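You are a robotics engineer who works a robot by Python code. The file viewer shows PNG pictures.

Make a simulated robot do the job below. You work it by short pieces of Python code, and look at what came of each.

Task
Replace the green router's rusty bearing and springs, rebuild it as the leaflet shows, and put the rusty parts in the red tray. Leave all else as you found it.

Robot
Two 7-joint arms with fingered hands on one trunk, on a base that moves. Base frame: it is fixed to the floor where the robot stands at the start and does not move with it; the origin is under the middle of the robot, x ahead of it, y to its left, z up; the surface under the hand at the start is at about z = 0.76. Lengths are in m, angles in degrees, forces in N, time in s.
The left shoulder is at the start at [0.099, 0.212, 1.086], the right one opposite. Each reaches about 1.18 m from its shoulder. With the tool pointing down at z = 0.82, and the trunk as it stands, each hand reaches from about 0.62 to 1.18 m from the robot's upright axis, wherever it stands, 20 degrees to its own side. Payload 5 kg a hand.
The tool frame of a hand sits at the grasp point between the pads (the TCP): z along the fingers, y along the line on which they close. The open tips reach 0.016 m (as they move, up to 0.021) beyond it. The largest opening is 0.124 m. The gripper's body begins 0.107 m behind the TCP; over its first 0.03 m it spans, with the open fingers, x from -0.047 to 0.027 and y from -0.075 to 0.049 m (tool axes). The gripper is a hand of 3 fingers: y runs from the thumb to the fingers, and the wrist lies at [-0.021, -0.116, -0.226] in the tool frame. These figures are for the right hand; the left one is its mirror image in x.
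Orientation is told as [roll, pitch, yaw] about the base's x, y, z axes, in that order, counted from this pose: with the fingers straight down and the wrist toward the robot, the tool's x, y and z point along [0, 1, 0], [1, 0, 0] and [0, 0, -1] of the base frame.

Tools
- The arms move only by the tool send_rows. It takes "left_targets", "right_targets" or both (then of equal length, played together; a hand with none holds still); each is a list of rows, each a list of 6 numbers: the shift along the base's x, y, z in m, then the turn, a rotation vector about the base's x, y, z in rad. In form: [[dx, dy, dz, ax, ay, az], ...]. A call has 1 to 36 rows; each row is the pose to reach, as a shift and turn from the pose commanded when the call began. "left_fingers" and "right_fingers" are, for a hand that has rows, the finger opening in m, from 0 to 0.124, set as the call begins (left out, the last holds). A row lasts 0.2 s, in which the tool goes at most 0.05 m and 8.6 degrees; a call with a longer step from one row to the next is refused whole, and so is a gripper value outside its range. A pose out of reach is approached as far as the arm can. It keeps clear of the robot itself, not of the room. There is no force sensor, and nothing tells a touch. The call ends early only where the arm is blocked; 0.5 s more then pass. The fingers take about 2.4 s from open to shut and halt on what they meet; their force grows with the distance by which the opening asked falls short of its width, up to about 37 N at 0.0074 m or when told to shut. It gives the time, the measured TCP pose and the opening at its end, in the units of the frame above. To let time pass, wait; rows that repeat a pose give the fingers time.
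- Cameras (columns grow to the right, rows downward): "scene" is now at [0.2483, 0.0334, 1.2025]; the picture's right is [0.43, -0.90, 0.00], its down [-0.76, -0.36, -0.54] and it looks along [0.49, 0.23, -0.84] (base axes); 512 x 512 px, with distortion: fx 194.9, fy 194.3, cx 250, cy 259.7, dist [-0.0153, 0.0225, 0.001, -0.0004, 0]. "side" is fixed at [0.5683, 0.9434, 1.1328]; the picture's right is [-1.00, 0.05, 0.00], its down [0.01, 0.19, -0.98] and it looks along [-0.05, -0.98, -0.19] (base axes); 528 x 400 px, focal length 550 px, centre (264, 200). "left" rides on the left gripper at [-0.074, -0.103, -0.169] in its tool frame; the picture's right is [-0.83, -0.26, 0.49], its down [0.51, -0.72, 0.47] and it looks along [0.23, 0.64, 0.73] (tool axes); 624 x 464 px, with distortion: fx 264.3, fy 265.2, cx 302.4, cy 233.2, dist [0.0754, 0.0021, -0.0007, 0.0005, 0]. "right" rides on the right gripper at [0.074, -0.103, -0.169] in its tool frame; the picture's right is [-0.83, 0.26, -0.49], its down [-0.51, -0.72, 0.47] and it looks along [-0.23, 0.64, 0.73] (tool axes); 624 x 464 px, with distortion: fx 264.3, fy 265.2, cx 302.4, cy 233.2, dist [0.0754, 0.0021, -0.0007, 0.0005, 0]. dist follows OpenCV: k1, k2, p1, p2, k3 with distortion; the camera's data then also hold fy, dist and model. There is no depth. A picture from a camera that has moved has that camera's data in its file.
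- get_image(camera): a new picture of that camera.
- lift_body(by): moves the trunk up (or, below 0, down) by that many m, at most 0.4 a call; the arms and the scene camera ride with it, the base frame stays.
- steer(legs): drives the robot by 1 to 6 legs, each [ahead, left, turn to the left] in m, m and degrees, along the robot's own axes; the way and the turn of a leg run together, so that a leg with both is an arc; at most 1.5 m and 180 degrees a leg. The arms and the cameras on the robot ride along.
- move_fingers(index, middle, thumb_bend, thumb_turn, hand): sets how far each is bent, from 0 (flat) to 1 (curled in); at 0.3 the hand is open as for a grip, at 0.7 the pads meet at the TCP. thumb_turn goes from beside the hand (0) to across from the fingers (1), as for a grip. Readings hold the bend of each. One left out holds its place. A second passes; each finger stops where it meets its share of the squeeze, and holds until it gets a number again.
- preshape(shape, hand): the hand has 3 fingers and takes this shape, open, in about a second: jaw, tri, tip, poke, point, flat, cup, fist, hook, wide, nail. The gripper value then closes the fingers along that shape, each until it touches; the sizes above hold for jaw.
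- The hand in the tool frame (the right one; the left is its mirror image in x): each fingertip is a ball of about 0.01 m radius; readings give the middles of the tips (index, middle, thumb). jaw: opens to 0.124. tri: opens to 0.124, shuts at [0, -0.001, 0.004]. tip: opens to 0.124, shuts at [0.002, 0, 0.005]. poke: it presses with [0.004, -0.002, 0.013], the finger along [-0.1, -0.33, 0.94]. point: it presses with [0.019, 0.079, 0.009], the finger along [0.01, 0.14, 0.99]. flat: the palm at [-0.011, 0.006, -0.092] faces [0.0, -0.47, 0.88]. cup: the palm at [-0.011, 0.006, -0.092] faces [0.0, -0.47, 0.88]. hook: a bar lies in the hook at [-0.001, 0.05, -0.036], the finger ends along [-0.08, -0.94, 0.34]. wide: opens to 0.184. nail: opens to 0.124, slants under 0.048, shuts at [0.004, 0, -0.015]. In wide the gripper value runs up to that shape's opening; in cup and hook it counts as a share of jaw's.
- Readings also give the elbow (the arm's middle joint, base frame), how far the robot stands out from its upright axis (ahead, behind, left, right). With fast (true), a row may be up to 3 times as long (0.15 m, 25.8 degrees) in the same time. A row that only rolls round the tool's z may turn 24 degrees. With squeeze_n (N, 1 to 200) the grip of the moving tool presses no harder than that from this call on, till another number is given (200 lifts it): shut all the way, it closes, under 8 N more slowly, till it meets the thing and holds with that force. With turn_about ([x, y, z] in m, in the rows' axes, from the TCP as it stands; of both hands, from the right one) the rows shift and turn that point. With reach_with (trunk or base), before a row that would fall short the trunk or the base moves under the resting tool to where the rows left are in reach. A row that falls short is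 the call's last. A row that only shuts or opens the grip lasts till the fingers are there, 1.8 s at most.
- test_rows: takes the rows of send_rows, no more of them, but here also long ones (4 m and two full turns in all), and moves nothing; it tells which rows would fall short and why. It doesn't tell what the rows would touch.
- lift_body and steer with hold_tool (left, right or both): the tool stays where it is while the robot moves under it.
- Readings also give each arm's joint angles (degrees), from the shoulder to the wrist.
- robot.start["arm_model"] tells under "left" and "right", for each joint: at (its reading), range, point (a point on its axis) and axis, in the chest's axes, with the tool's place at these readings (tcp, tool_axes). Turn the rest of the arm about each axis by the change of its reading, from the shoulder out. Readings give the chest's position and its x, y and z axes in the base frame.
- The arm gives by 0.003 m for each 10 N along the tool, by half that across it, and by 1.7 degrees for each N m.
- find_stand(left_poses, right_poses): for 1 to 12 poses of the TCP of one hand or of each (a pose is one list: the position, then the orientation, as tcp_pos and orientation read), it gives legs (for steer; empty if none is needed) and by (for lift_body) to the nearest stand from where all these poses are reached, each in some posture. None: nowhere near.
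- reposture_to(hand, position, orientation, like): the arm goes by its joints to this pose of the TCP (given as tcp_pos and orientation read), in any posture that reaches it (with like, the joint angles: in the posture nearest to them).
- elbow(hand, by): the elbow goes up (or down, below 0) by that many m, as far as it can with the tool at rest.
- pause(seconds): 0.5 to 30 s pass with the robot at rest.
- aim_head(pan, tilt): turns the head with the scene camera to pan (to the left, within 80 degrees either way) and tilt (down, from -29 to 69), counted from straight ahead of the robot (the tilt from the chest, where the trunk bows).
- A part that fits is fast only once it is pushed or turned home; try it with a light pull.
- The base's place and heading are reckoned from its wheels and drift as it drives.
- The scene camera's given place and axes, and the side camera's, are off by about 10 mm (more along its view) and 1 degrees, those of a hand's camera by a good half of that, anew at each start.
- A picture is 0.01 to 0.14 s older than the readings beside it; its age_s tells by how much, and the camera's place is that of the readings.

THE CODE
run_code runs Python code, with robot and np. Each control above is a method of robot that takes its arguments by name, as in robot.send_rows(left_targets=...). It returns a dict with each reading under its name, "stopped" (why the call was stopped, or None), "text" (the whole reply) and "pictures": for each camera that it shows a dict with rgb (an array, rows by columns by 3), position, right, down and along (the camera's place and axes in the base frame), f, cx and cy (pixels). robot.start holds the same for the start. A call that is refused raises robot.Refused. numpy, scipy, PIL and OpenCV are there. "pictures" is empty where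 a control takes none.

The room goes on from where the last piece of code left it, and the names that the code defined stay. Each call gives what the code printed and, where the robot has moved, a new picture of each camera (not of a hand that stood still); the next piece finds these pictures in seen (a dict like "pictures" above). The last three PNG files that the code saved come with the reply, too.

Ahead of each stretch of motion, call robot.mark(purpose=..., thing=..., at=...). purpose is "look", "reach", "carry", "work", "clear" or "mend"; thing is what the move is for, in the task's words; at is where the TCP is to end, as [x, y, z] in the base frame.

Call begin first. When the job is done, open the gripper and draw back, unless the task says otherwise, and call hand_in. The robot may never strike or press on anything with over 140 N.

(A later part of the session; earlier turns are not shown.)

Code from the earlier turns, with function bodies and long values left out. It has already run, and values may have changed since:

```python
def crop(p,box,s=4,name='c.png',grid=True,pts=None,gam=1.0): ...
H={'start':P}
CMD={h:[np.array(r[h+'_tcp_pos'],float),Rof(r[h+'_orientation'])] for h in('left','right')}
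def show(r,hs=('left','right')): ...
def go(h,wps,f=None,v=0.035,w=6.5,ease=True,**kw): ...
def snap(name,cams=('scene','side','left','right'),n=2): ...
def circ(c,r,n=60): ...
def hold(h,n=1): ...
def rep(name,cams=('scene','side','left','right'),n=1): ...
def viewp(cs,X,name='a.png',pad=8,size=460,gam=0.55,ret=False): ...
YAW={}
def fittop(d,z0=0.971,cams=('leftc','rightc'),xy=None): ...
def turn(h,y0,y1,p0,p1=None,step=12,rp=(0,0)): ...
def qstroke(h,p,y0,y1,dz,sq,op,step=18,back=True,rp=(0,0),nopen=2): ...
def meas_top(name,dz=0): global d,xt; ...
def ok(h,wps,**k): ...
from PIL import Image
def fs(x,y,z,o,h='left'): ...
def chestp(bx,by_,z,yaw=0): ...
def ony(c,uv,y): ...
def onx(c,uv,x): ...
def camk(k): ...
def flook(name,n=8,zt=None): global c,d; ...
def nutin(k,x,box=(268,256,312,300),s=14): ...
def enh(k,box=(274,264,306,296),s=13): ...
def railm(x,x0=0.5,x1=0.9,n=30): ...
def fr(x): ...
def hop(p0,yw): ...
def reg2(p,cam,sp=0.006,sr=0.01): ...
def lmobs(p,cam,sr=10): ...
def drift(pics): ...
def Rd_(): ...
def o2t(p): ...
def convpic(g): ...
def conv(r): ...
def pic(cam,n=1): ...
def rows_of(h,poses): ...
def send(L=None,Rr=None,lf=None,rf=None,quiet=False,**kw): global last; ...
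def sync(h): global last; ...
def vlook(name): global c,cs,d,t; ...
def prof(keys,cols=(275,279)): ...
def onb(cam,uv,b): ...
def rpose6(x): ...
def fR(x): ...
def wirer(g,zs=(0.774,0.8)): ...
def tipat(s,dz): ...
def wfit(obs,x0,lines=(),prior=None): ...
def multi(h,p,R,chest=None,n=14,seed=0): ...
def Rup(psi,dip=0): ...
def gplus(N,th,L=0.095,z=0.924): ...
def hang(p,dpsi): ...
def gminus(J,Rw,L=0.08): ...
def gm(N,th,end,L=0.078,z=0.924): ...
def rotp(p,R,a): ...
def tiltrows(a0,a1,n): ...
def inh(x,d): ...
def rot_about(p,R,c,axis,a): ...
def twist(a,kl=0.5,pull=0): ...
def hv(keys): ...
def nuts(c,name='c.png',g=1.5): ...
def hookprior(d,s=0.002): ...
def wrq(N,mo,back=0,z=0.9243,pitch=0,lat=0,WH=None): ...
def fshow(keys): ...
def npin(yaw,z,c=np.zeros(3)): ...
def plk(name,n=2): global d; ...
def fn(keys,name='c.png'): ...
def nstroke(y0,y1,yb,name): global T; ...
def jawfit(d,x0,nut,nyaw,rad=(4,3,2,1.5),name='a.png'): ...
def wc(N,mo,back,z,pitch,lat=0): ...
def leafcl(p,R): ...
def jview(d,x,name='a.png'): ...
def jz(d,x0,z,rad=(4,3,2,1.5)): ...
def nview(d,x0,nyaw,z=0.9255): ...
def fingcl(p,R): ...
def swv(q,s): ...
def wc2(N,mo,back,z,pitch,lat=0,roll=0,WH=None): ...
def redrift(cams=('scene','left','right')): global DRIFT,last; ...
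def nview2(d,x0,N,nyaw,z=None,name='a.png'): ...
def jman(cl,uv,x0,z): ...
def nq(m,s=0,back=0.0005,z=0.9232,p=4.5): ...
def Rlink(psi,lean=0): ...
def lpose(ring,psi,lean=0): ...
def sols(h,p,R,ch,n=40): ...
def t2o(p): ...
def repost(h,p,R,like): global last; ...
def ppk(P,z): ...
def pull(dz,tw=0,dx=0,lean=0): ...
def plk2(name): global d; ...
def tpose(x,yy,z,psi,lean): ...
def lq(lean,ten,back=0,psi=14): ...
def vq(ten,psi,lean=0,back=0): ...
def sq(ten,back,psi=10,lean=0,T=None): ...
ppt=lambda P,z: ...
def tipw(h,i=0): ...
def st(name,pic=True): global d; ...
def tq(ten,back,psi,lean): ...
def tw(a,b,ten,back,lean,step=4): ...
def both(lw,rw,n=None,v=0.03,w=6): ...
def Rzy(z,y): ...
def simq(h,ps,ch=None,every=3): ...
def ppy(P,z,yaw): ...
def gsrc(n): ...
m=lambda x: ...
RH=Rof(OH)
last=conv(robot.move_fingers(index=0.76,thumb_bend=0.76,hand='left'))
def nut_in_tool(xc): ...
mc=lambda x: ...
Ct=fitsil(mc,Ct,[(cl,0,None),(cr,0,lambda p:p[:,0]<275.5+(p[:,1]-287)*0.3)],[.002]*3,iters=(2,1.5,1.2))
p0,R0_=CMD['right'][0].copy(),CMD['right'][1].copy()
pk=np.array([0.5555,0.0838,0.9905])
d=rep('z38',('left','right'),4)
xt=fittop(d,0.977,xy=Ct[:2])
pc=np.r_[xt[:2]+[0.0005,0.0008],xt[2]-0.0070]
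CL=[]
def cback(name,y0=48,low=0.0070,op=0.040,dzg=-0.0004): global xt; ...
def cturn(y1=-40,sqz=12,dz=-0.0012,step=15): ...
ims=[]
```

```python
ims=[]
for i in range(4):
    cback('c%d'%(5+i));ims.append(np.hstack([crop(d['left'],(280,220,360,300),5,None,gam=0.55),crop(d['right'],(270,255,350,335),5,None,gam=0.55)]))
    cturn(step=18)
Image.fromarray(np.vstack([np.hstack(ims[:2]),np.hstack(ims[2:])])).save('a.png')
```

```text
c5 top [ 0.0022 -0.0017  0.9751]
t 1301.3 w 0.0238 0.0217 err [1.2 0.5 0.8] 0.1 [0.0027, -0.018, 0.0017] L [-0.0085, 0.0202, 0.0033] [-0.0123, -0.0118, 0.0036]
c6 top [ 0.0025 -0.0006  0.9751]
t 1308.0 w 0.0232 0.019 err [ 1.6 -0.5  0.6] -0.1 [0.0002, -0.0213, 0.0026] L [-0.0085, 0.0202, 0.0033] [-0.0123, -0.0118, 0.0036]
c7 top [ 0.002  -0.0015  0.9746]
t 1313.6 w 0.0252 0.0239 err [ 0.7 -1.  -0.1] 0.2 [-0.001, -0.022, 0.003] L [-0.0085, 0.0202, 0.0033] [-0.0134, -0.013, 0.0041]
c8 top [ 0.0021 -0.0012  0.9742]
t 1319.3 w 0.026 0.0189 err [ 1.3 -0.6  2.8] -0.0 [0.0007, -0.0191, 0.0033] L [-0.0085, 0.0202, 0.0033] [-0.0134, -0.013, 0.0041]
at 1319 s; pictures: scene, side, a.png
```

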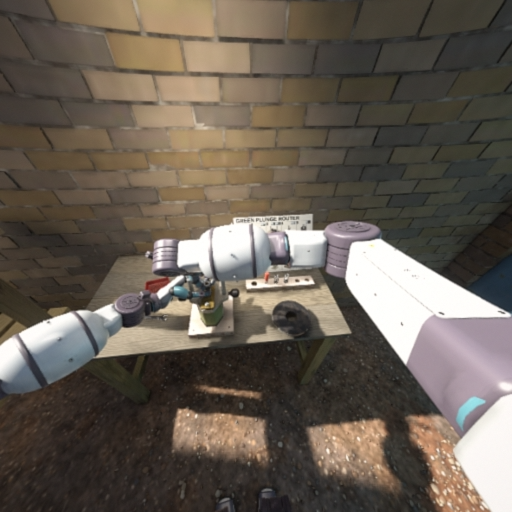

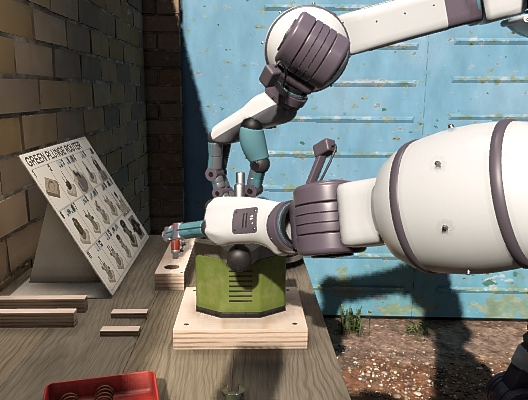

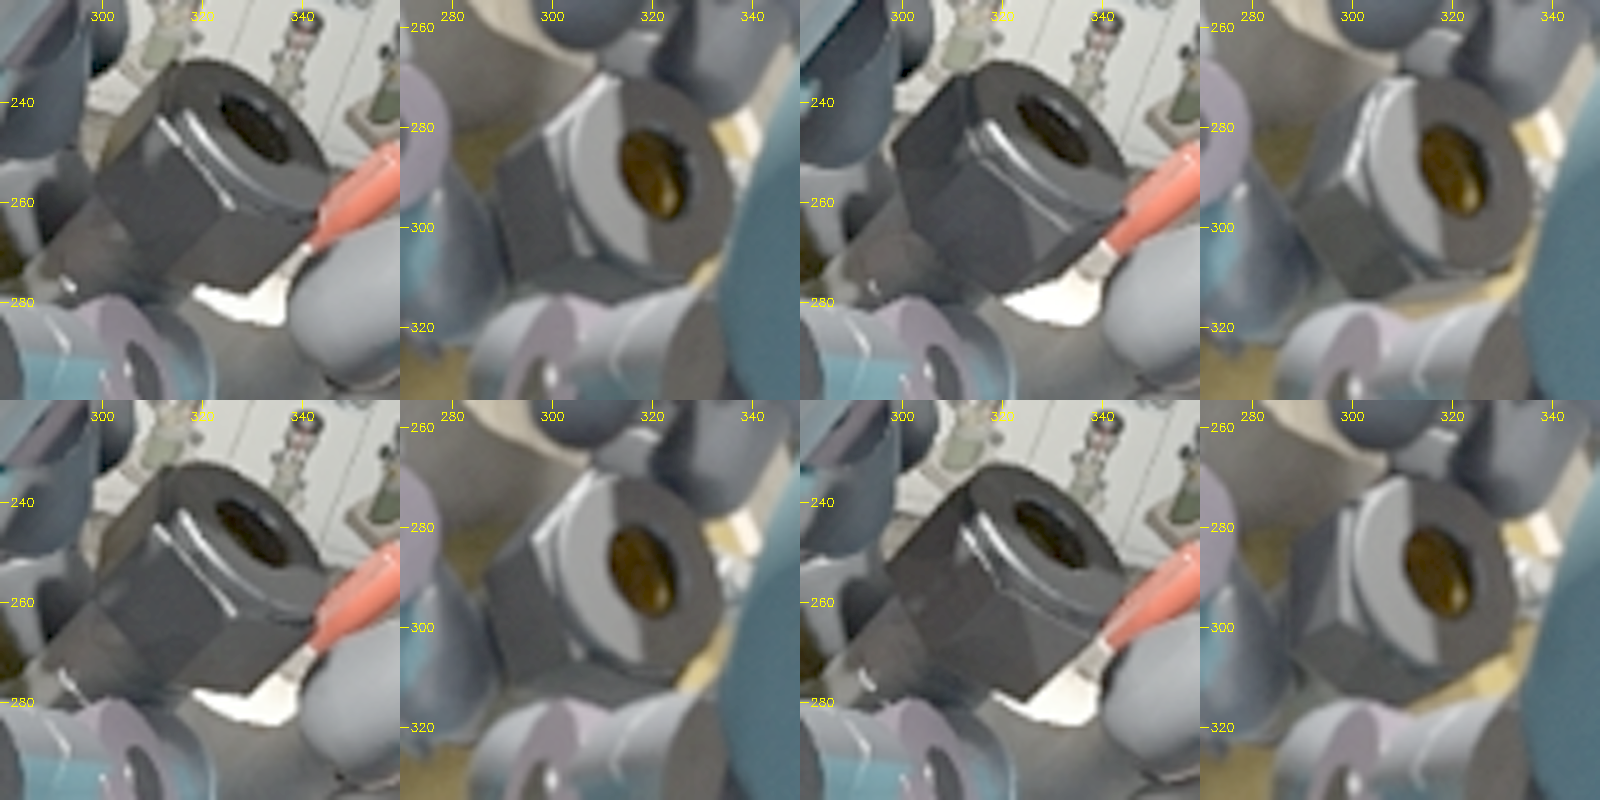

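```python
ims=[]
for i in range(4):
    cback('c%d'%(9+i));ims.append(np.hstack([crop(d['left'],(280,220,360,300),5,None,gam=0.55),crop(d['right'],(270,255,350,335),5,None,gam=0.55)]))
    cturn(step=18)
    if abs(last['right_orientation'][2]+40)>0.9: print('drag');break
while len(ims)<4: ims.append(ims[0]*0)
Image.fromarray(np.vstack([np.hstack(ims[:2]),np.hstack(ims[2:])])).save('a.png')
```

```text
c9 top [ 0.0022 -0.0001  0.9744]
t 1325.0 w 0.0239 0.0191 err [-2.1 -0.6  0.9] -0.2 [-0.0001, -0.0192, 0.0013] L [-0.0076, 0.0189, 0.0029] [-0.0131, -0.011, 0.0039]
c10 top [0.0024 0.0001 0.9735]
t 1330.8 w 0.0233 0.0195 err [ 0.6 -0.9  1.8] -0.2 [0.0018, -0.0185, 0.0027] L [-0.0076, 0.0189, 0.0029] [-0.0126, -0.0117, 0.0045]
c11 top [ 0.0035 -0.0013  0.9726]
t 1336.4 w 0.0249 0.0181 err [ 0.1 -2.8  0.4] -0.1 [-0.001, -0.0206, 0.0031] L [-0.0076, 0.0189, 0.0029] [-0.0141, -0.0112, 0.0033]
c12 top [0.0032 0.0002 0.9724]
t 1342.4 w 0.0246 0.0213 err [1.4 0.7 1.4] -0.0 [0.0009, -0.0181, 0.002] L [-0.0083, 0.019, 0.0033] [-0.0136, -0.0113, 0.0043]
at 1342 s; pictures: scene, right, side, a.png
```

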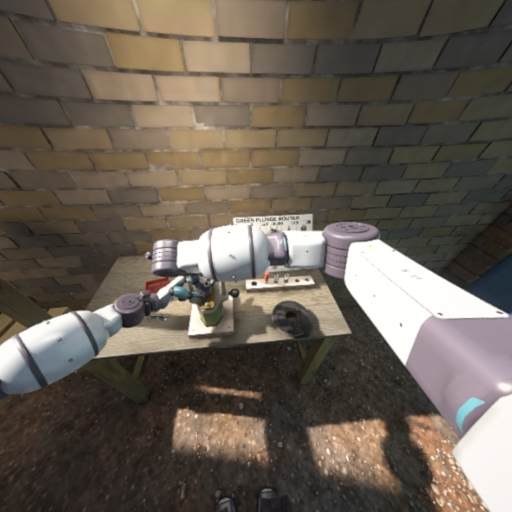

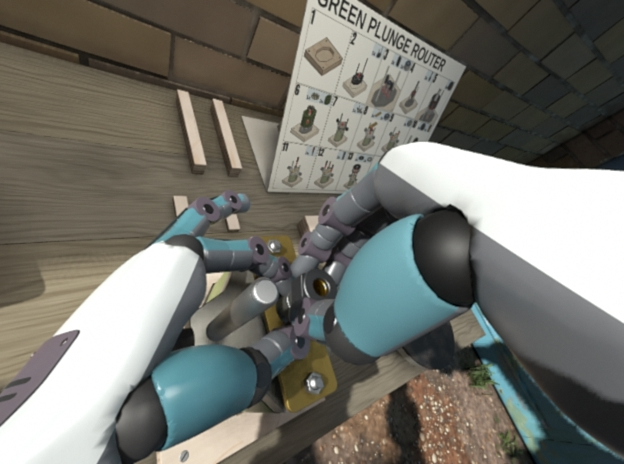

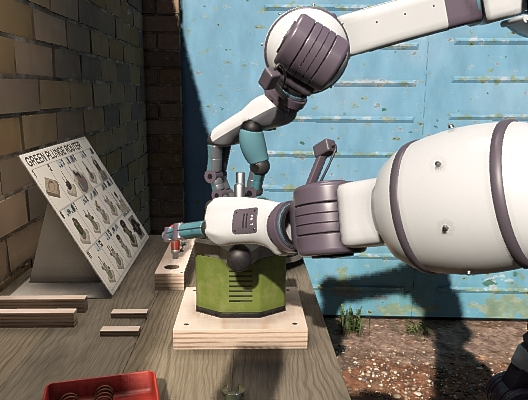

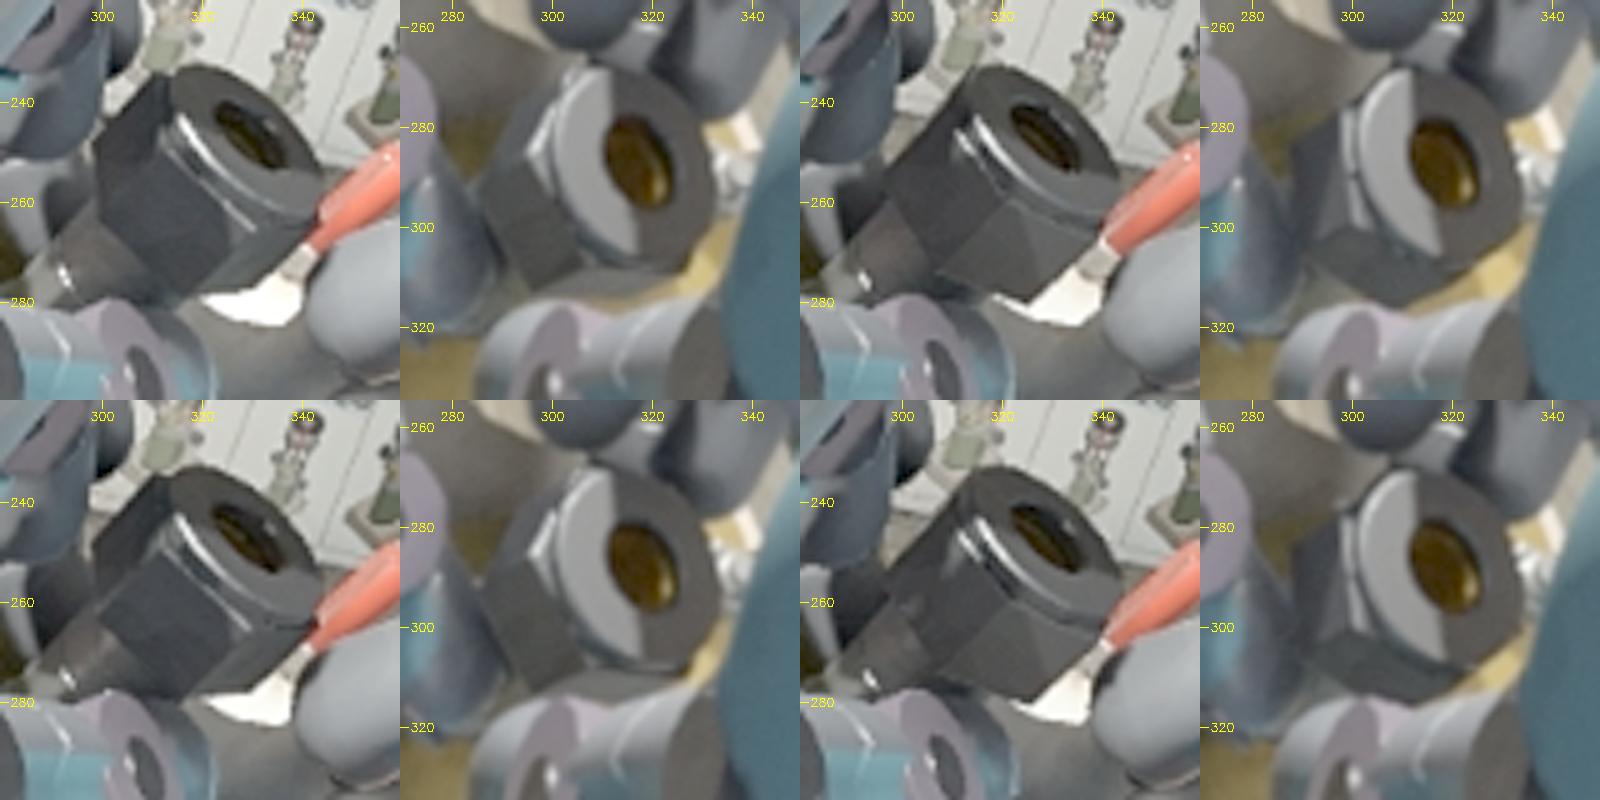

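```python
ims=[]
for i in range(3):
    cback('c%d'%(13+i));ims.append(np.hstack([crop(d['left'],(280,220,360,300),5,None,gam=0.55),crop(d['right'],(270,255,350,335),5,None,gam=0.55)]))
    cturn(step=15,sqz=16)
    if abs(last['right_orientation'][2]+40)>0.6: print('drag');break
while len(ims)<4: ims.append(ims[0]*0)
Image.fromarray(np.vstack([np.hstack(ims[:2]),np.hstack(ims[2:])])).save('a.png')
```

```text
c13 top [ 0.0025 -0.0006  0.9728]
t 1348.5 w 0.0228 0.0212 err [ 0.  -0.1  1.3] 0.3 [-0.0048, -0.0235, 0.0032] L [-0.0083, 0.019, 0.0033] [-0.0128, -0.0104, 0.0045]
c14 top [ 0.0017 -0.0013  0.9727]
t 1354.7 w 0.0231 0.0219 err [ 3.4 -1.  -0.6] 0.2 [0.0004, -0.0227, 0.0019] L [-0.0085, 0.0148, 0.0027] [-0.0116, -0.0083, 0.0035]
c15 top [-0.0016 -0.0004  0.9728]
t 1361.1 w 0.0185 0.0042 err [ 6.4  4.4 10.2] 0.8 [-0.0021, -0.0033, -0.0016] L [-0.0078, -0.0029, -0.0077] [-0.0248, 0.0088, -0.0076]
drag
at 1361 s; pictures: scene, right, left, side, a.png
```

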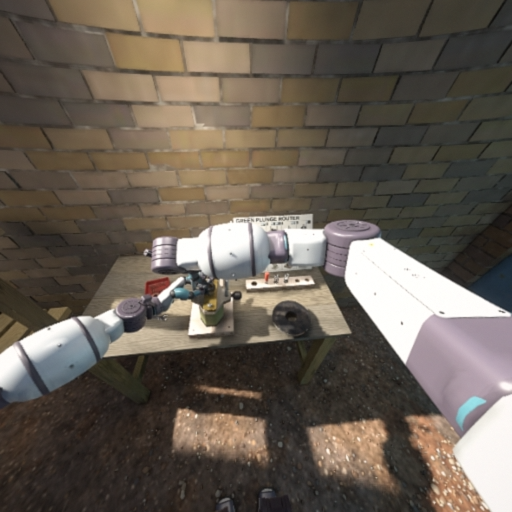

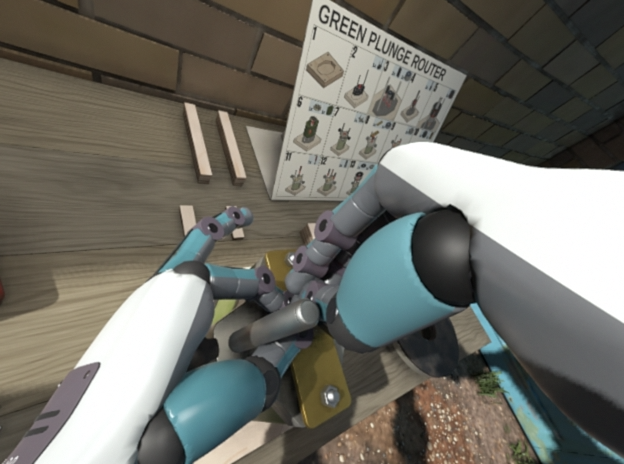

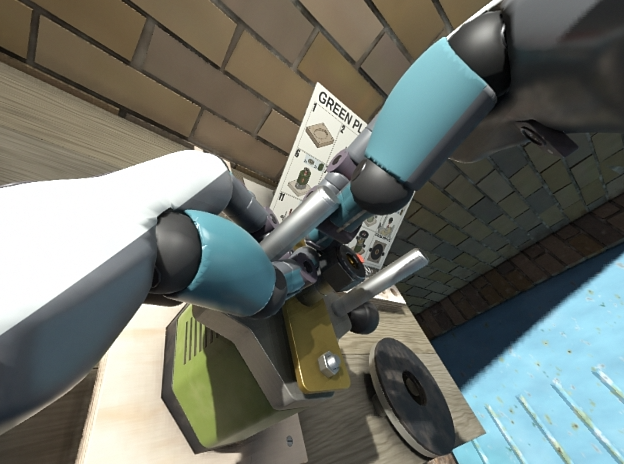

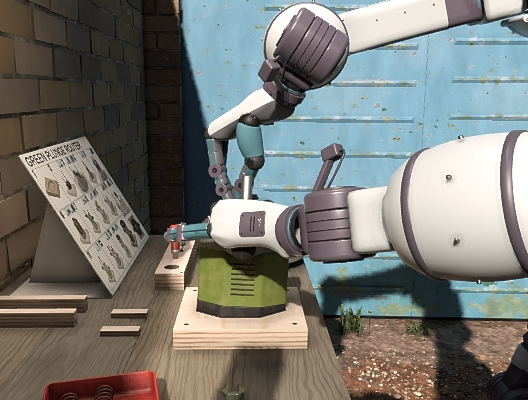

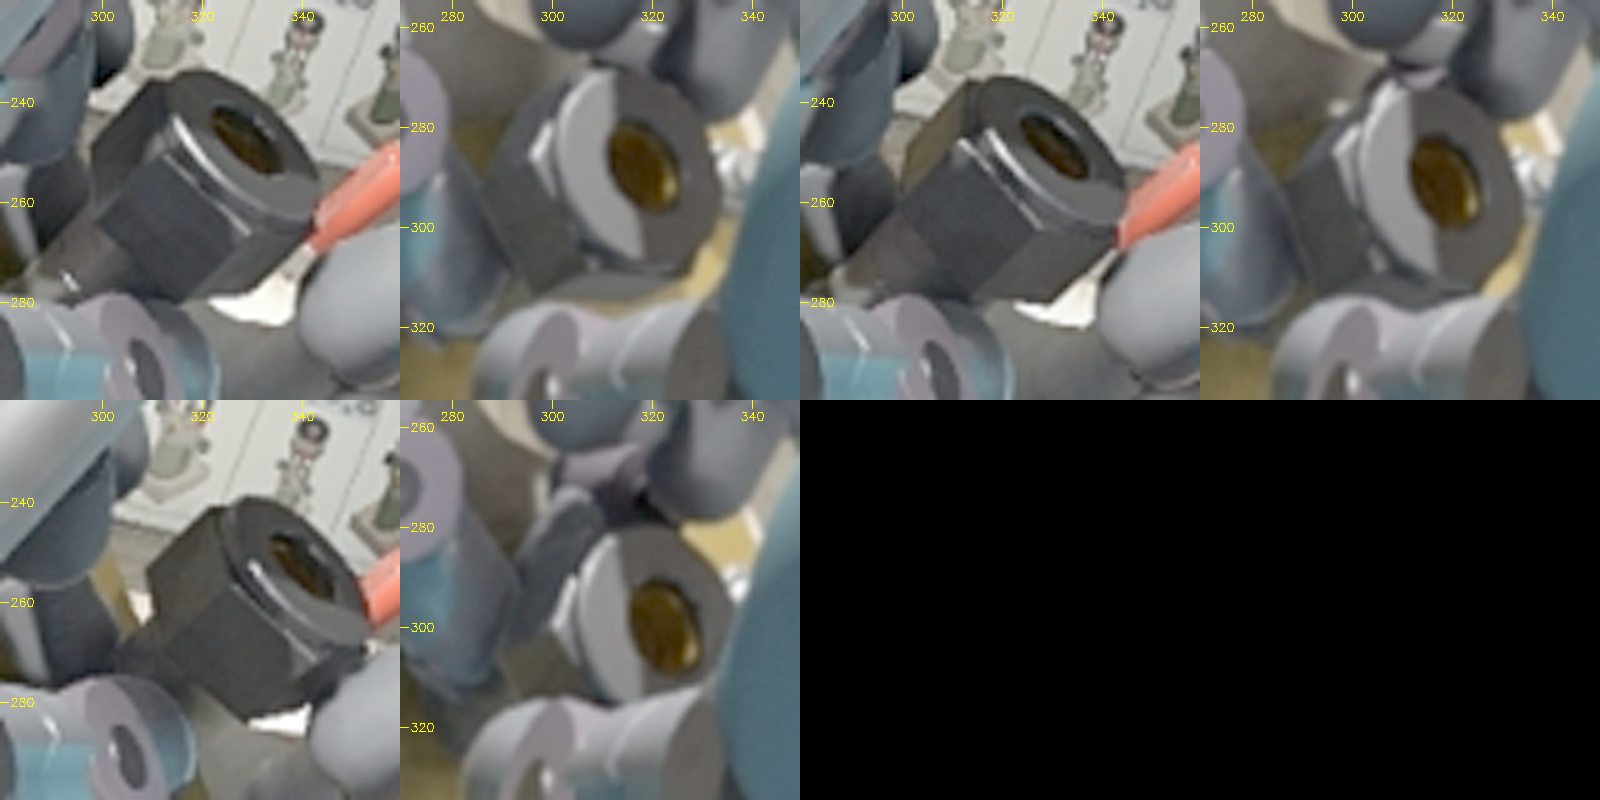

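```python
d=snap('c16',n=4)
for h in('left','right'):
    print(h,last[h+'_tcp_pos'],last[h+'_orientation'],(np.array(last[h+'_tcp_pos'])-CMD[h][0]).round(4),[tipw(h,i).round(4).tolist() for i in range(3)],last[h+'_bend'])
crop(d['left'],(230,150,440,400),5,'a.png',gam=0.55);crop(d['right'],(200,190,400,440),5,'b.png',gam=0.55)
Image.fromarray(np.hstack([crop(H['z29']['side'],(170,150,320,350),5,None,gam=0.8),crop(d['side'],(170,150,320,350),5,None,gam=0.8)])).save('c.png')
```

```text
left [0.5526, 0.0884, 0.9239] [-69.5, -0.7, -1.42] [-0.0036 -0.0053 -0.0017] [[0.5497, 0.093, 0.9339], [0.6655, 0.0987, 0.9147], [0.561, 0.0866, 0.9499]] [0.76, 0.1, 0.81, 0.92]
right [0.5644, 0.0899, 0.9747] [1.4, 0.0, -39.22] [0.0064 0.0044 0.0102] [[0.5748, 0.0989, 0.9716], [0.5651, 0.0745, 0.9693], [0.5605, 0.0903, 0.9762]] [0.71, 0.7, 0.66, 1.0]
at 1367 s; pictures: a.png, b.png, c.png
```

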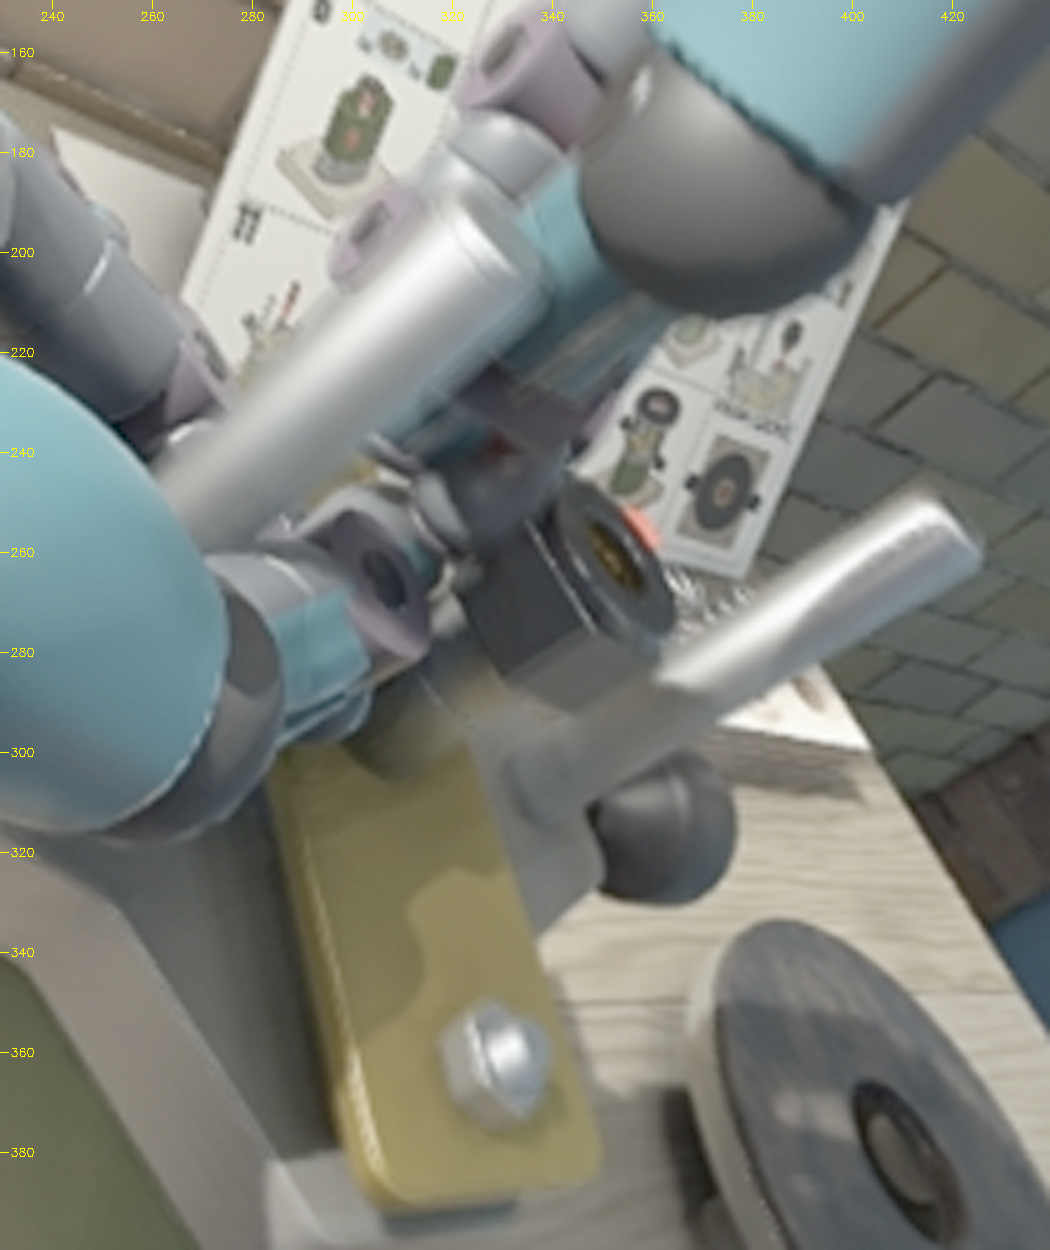

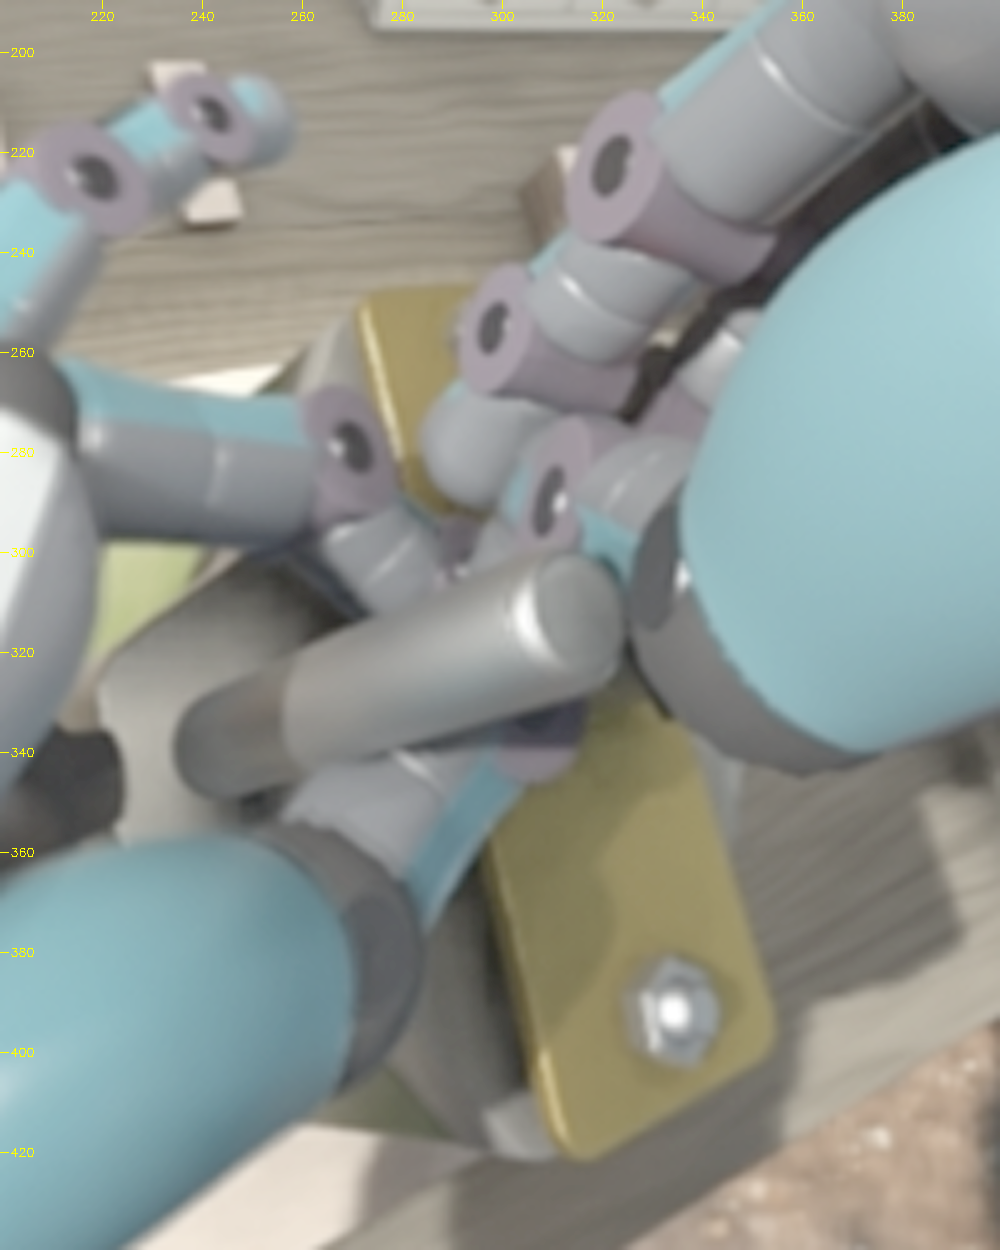

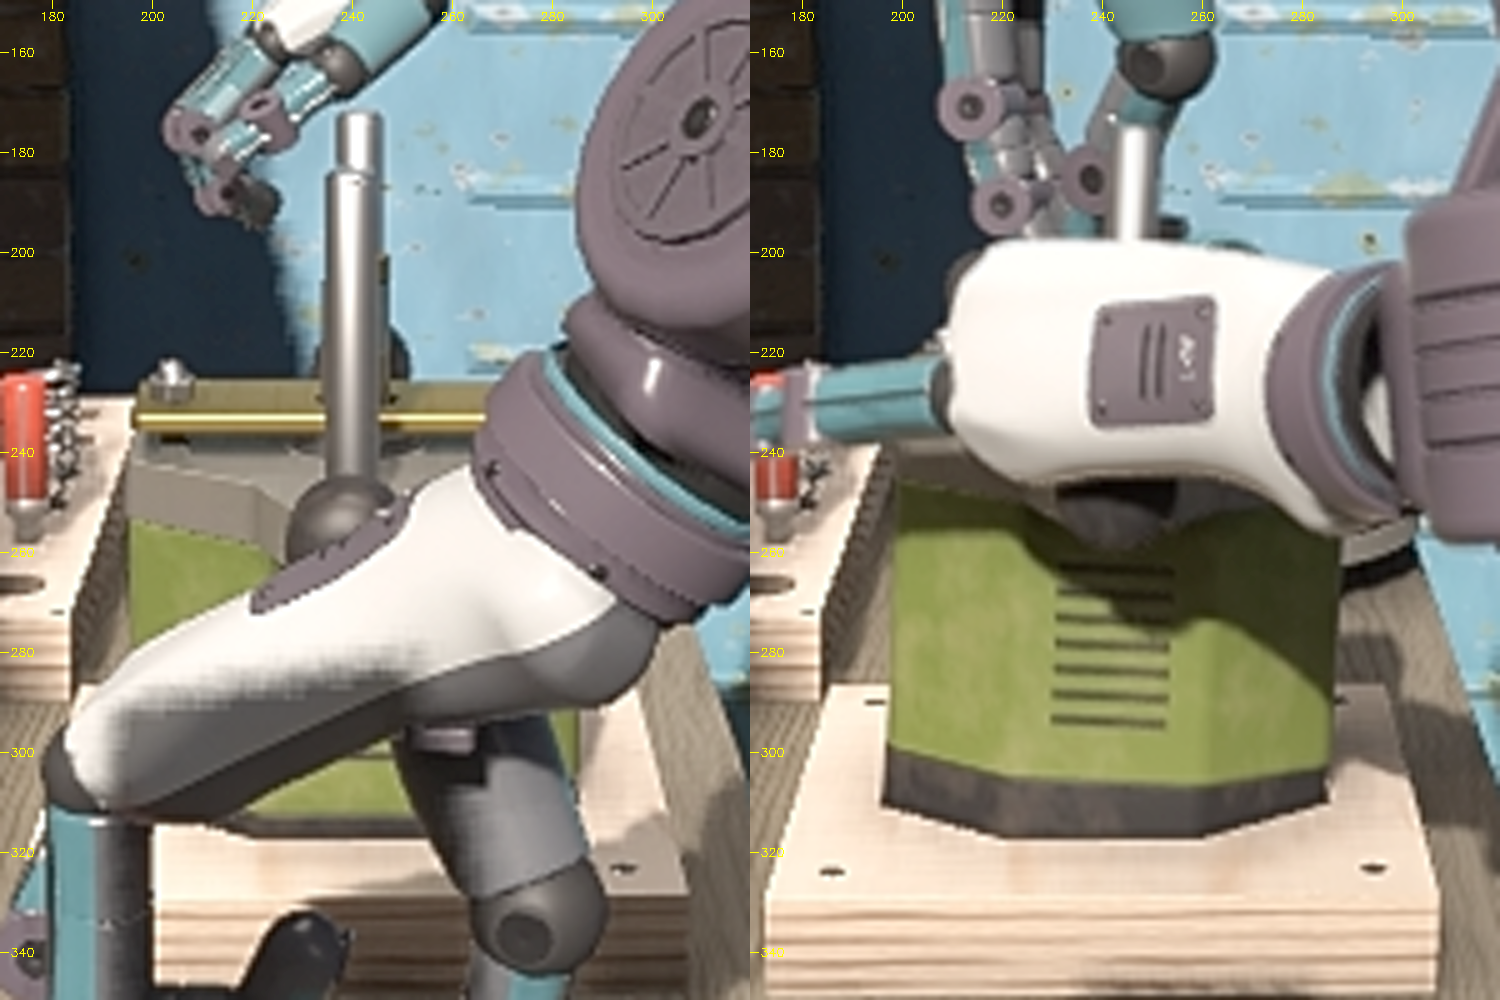

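```python
robot.mark(purpose='mend',thing='router (let it settle upright in its stand)',at=[0.558,0.115,0.935])
p0,R0_=CMD['right'][0].copy(),CMD['right'][1].copy()
r=send(Rr=[(p0+[0.004*min(1,z/0.012),0.003*min(1,z/0.012),z],R0_) for z in(0.004,0.008,0.012,0.016,0.021,0.027,0.035,0.044,0.052,0.056)])
d=snap('c17',n=2);show(last,('left',))
crop(d['left'],(230,150,440,400),4,'a.png',gam=0.55);crop(d['right'],(170,190,400,440),4,'b.png',gam=0.55)
crop(d['side'],(170,150,320,350),5,'c.png',gam=0.8);
```

```text
t 1370.1 stopped None
right [0.5629, 0.0886, 1.0201] [-0.1, -0.1, -39.82] w 0.0003 err mm [ 0.9  0.1 -0.4] deg [-0.1 -0.   0.2] 
   tips [[0.0129, 0.0066, 0.0055], [-0.0136, -0.0031, 0.0], [0.0037, -0.0024, -0.0008]] q [96.8, 13.6, -100.1, 99.5, 55.0, -102.6, 126.5]
t 1370.1 stopped None
left [0.5567, 0.0956, 0.9211] [-67.6, 1.0, -3.72] w 0.0115 err mm [ 0.5  1.9 -4.5] deg [-0.   1.   0.8] 
   tips [[-0.0083, -0.0071, -0.009], [0.0145, 0.1125, -0.0086], [-0.0253, 0.0143, -0.0074]] q [49.4, 53.8, -68.2, 98.2, 136.2, -11.6, -4.7]
at 1371 s; pictures: scene, right, left, side, a.png, b.png, c.png
```

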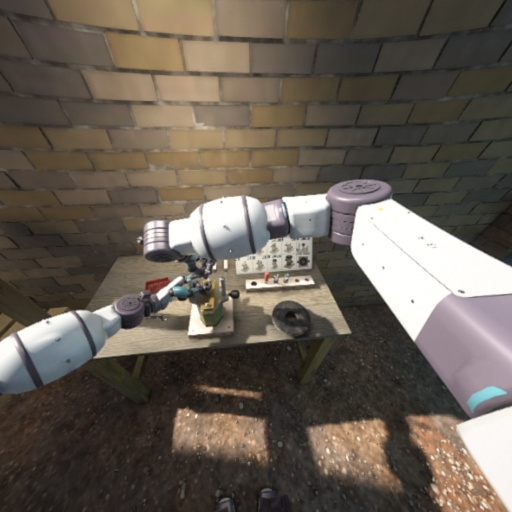

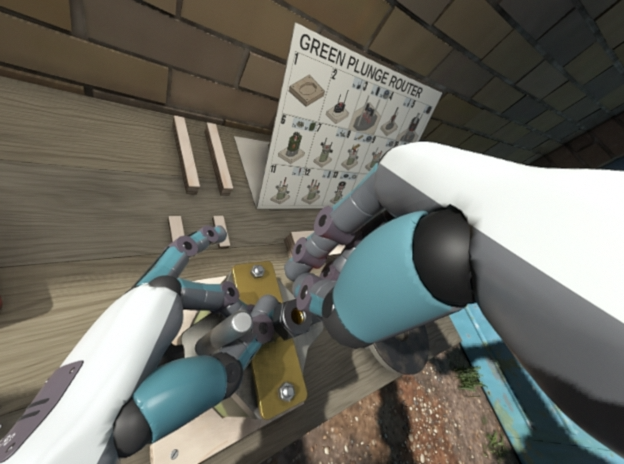

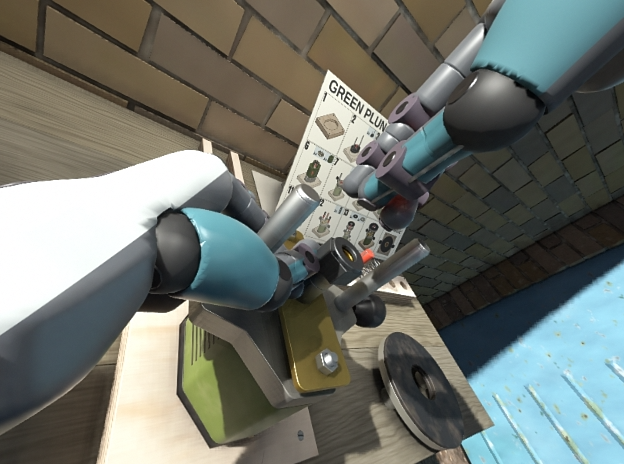

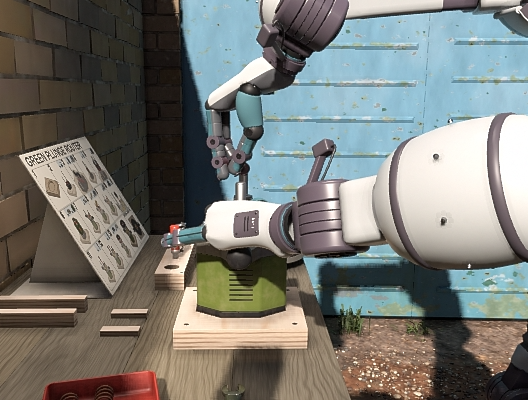

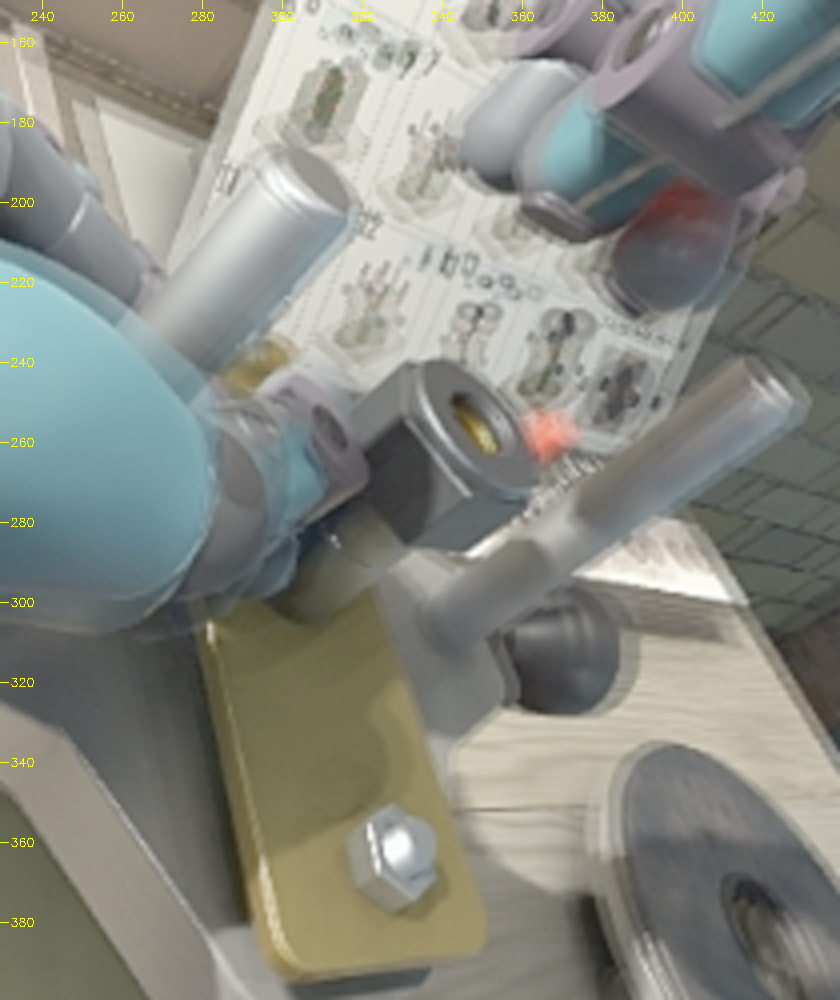

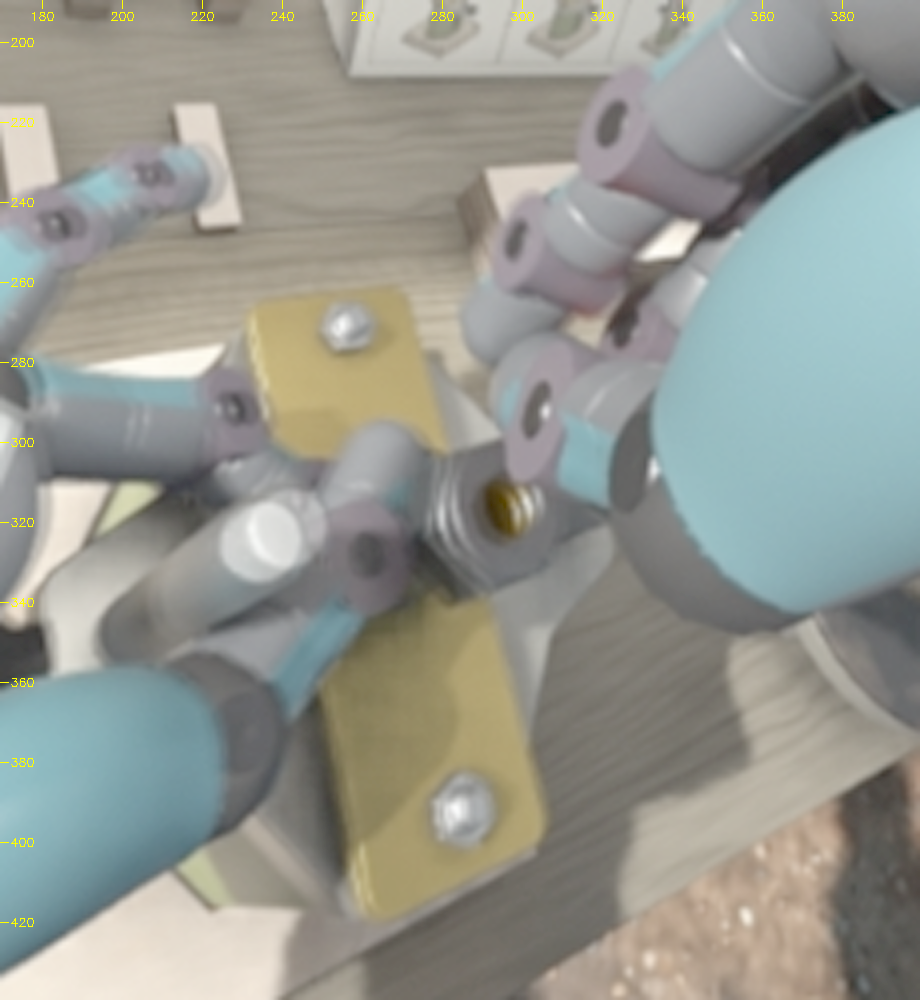

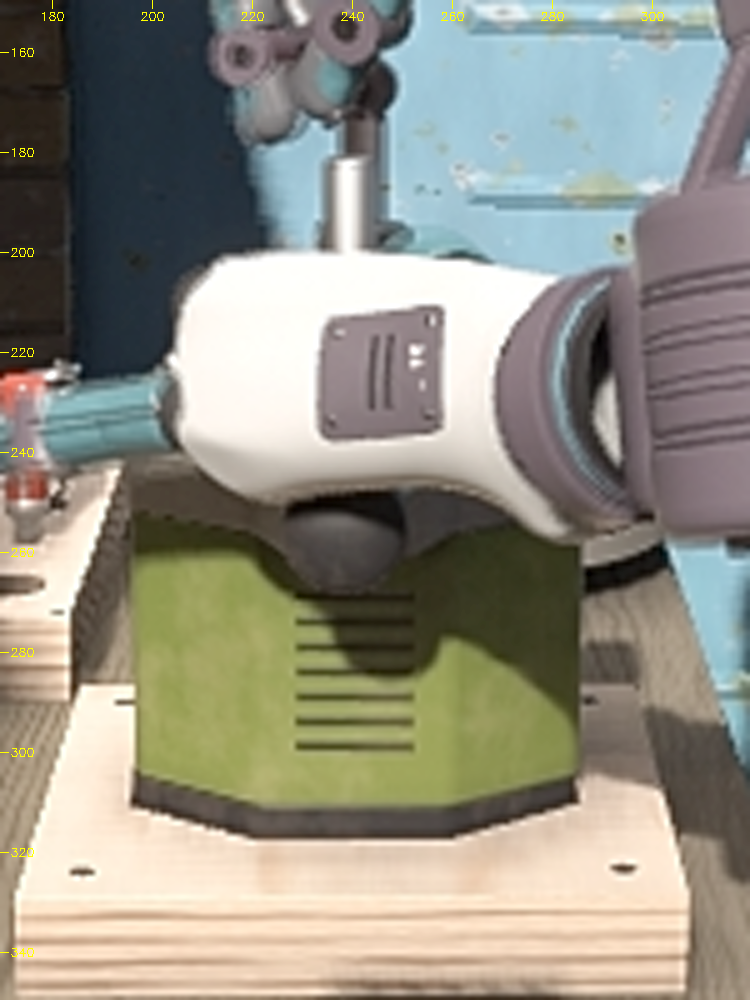

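```python
r=go('left',[(CMD['left'][0]-0.02*RH[:,2]+[0,0,0.0],RH)],v=0.005,ease=False,squeeze_n=37)
last=conv(robot.move_fingers(index=0.54,thumb_bend=0.55,thumb_turn=0.94,hand='left'));print(last['left_bend'],last['left_fingertips'])
d=rep('c18',('left','right','side'),n=3)
crop(d['left'],(230,150,440,400),4,'a.png',gam=0.55);crop(d['right'],(170,190,400,440),4,'b.png',gam=0.55)
crop(d['side'],(170,150,320,350),5,'c.png',gam=0.8);
```

```text
t 1372.7 stopped None
left [0.5577, 0.1085, 0.924] [-67.2, 0.5, -3.42] w 0.0125 err mm [ 0.  -3.6 -9.3] deg [0.3 0.5 1.1] 
   tips [[-0.0082, -0.0091, -0.0088], [0.0145, 0.1125, -0.0086], [-0.0252, 0.0125, -0.0063]] q [48.4, 54.9, -66.5, 98.6, 135.8, -12.4, -5.1]
[0.54, 0.1, 0.51, 0.96] [[-0.0078, 0.0346, 0.0048], [0.0145, 0.1125, -0.0086], [-0.0104, -0.0349, 0.0039]]
left true tcp [0.5562 0.1106 0.9346] router [-0.0001  0.0256  0.9346] dev mm [-1.4 -1.6  1.3] deg [ 0.  -0.   0.2]
right true tcp [0.5599 0.0884 1.0196] router [0.0041 0.0035 1.0196] dev mm [-2.1 -0.1 -1. ] deg [-0.1  0.   0.1]
at 1375 s; pictures: scene, left, side, a.png, b.png, c.png
```

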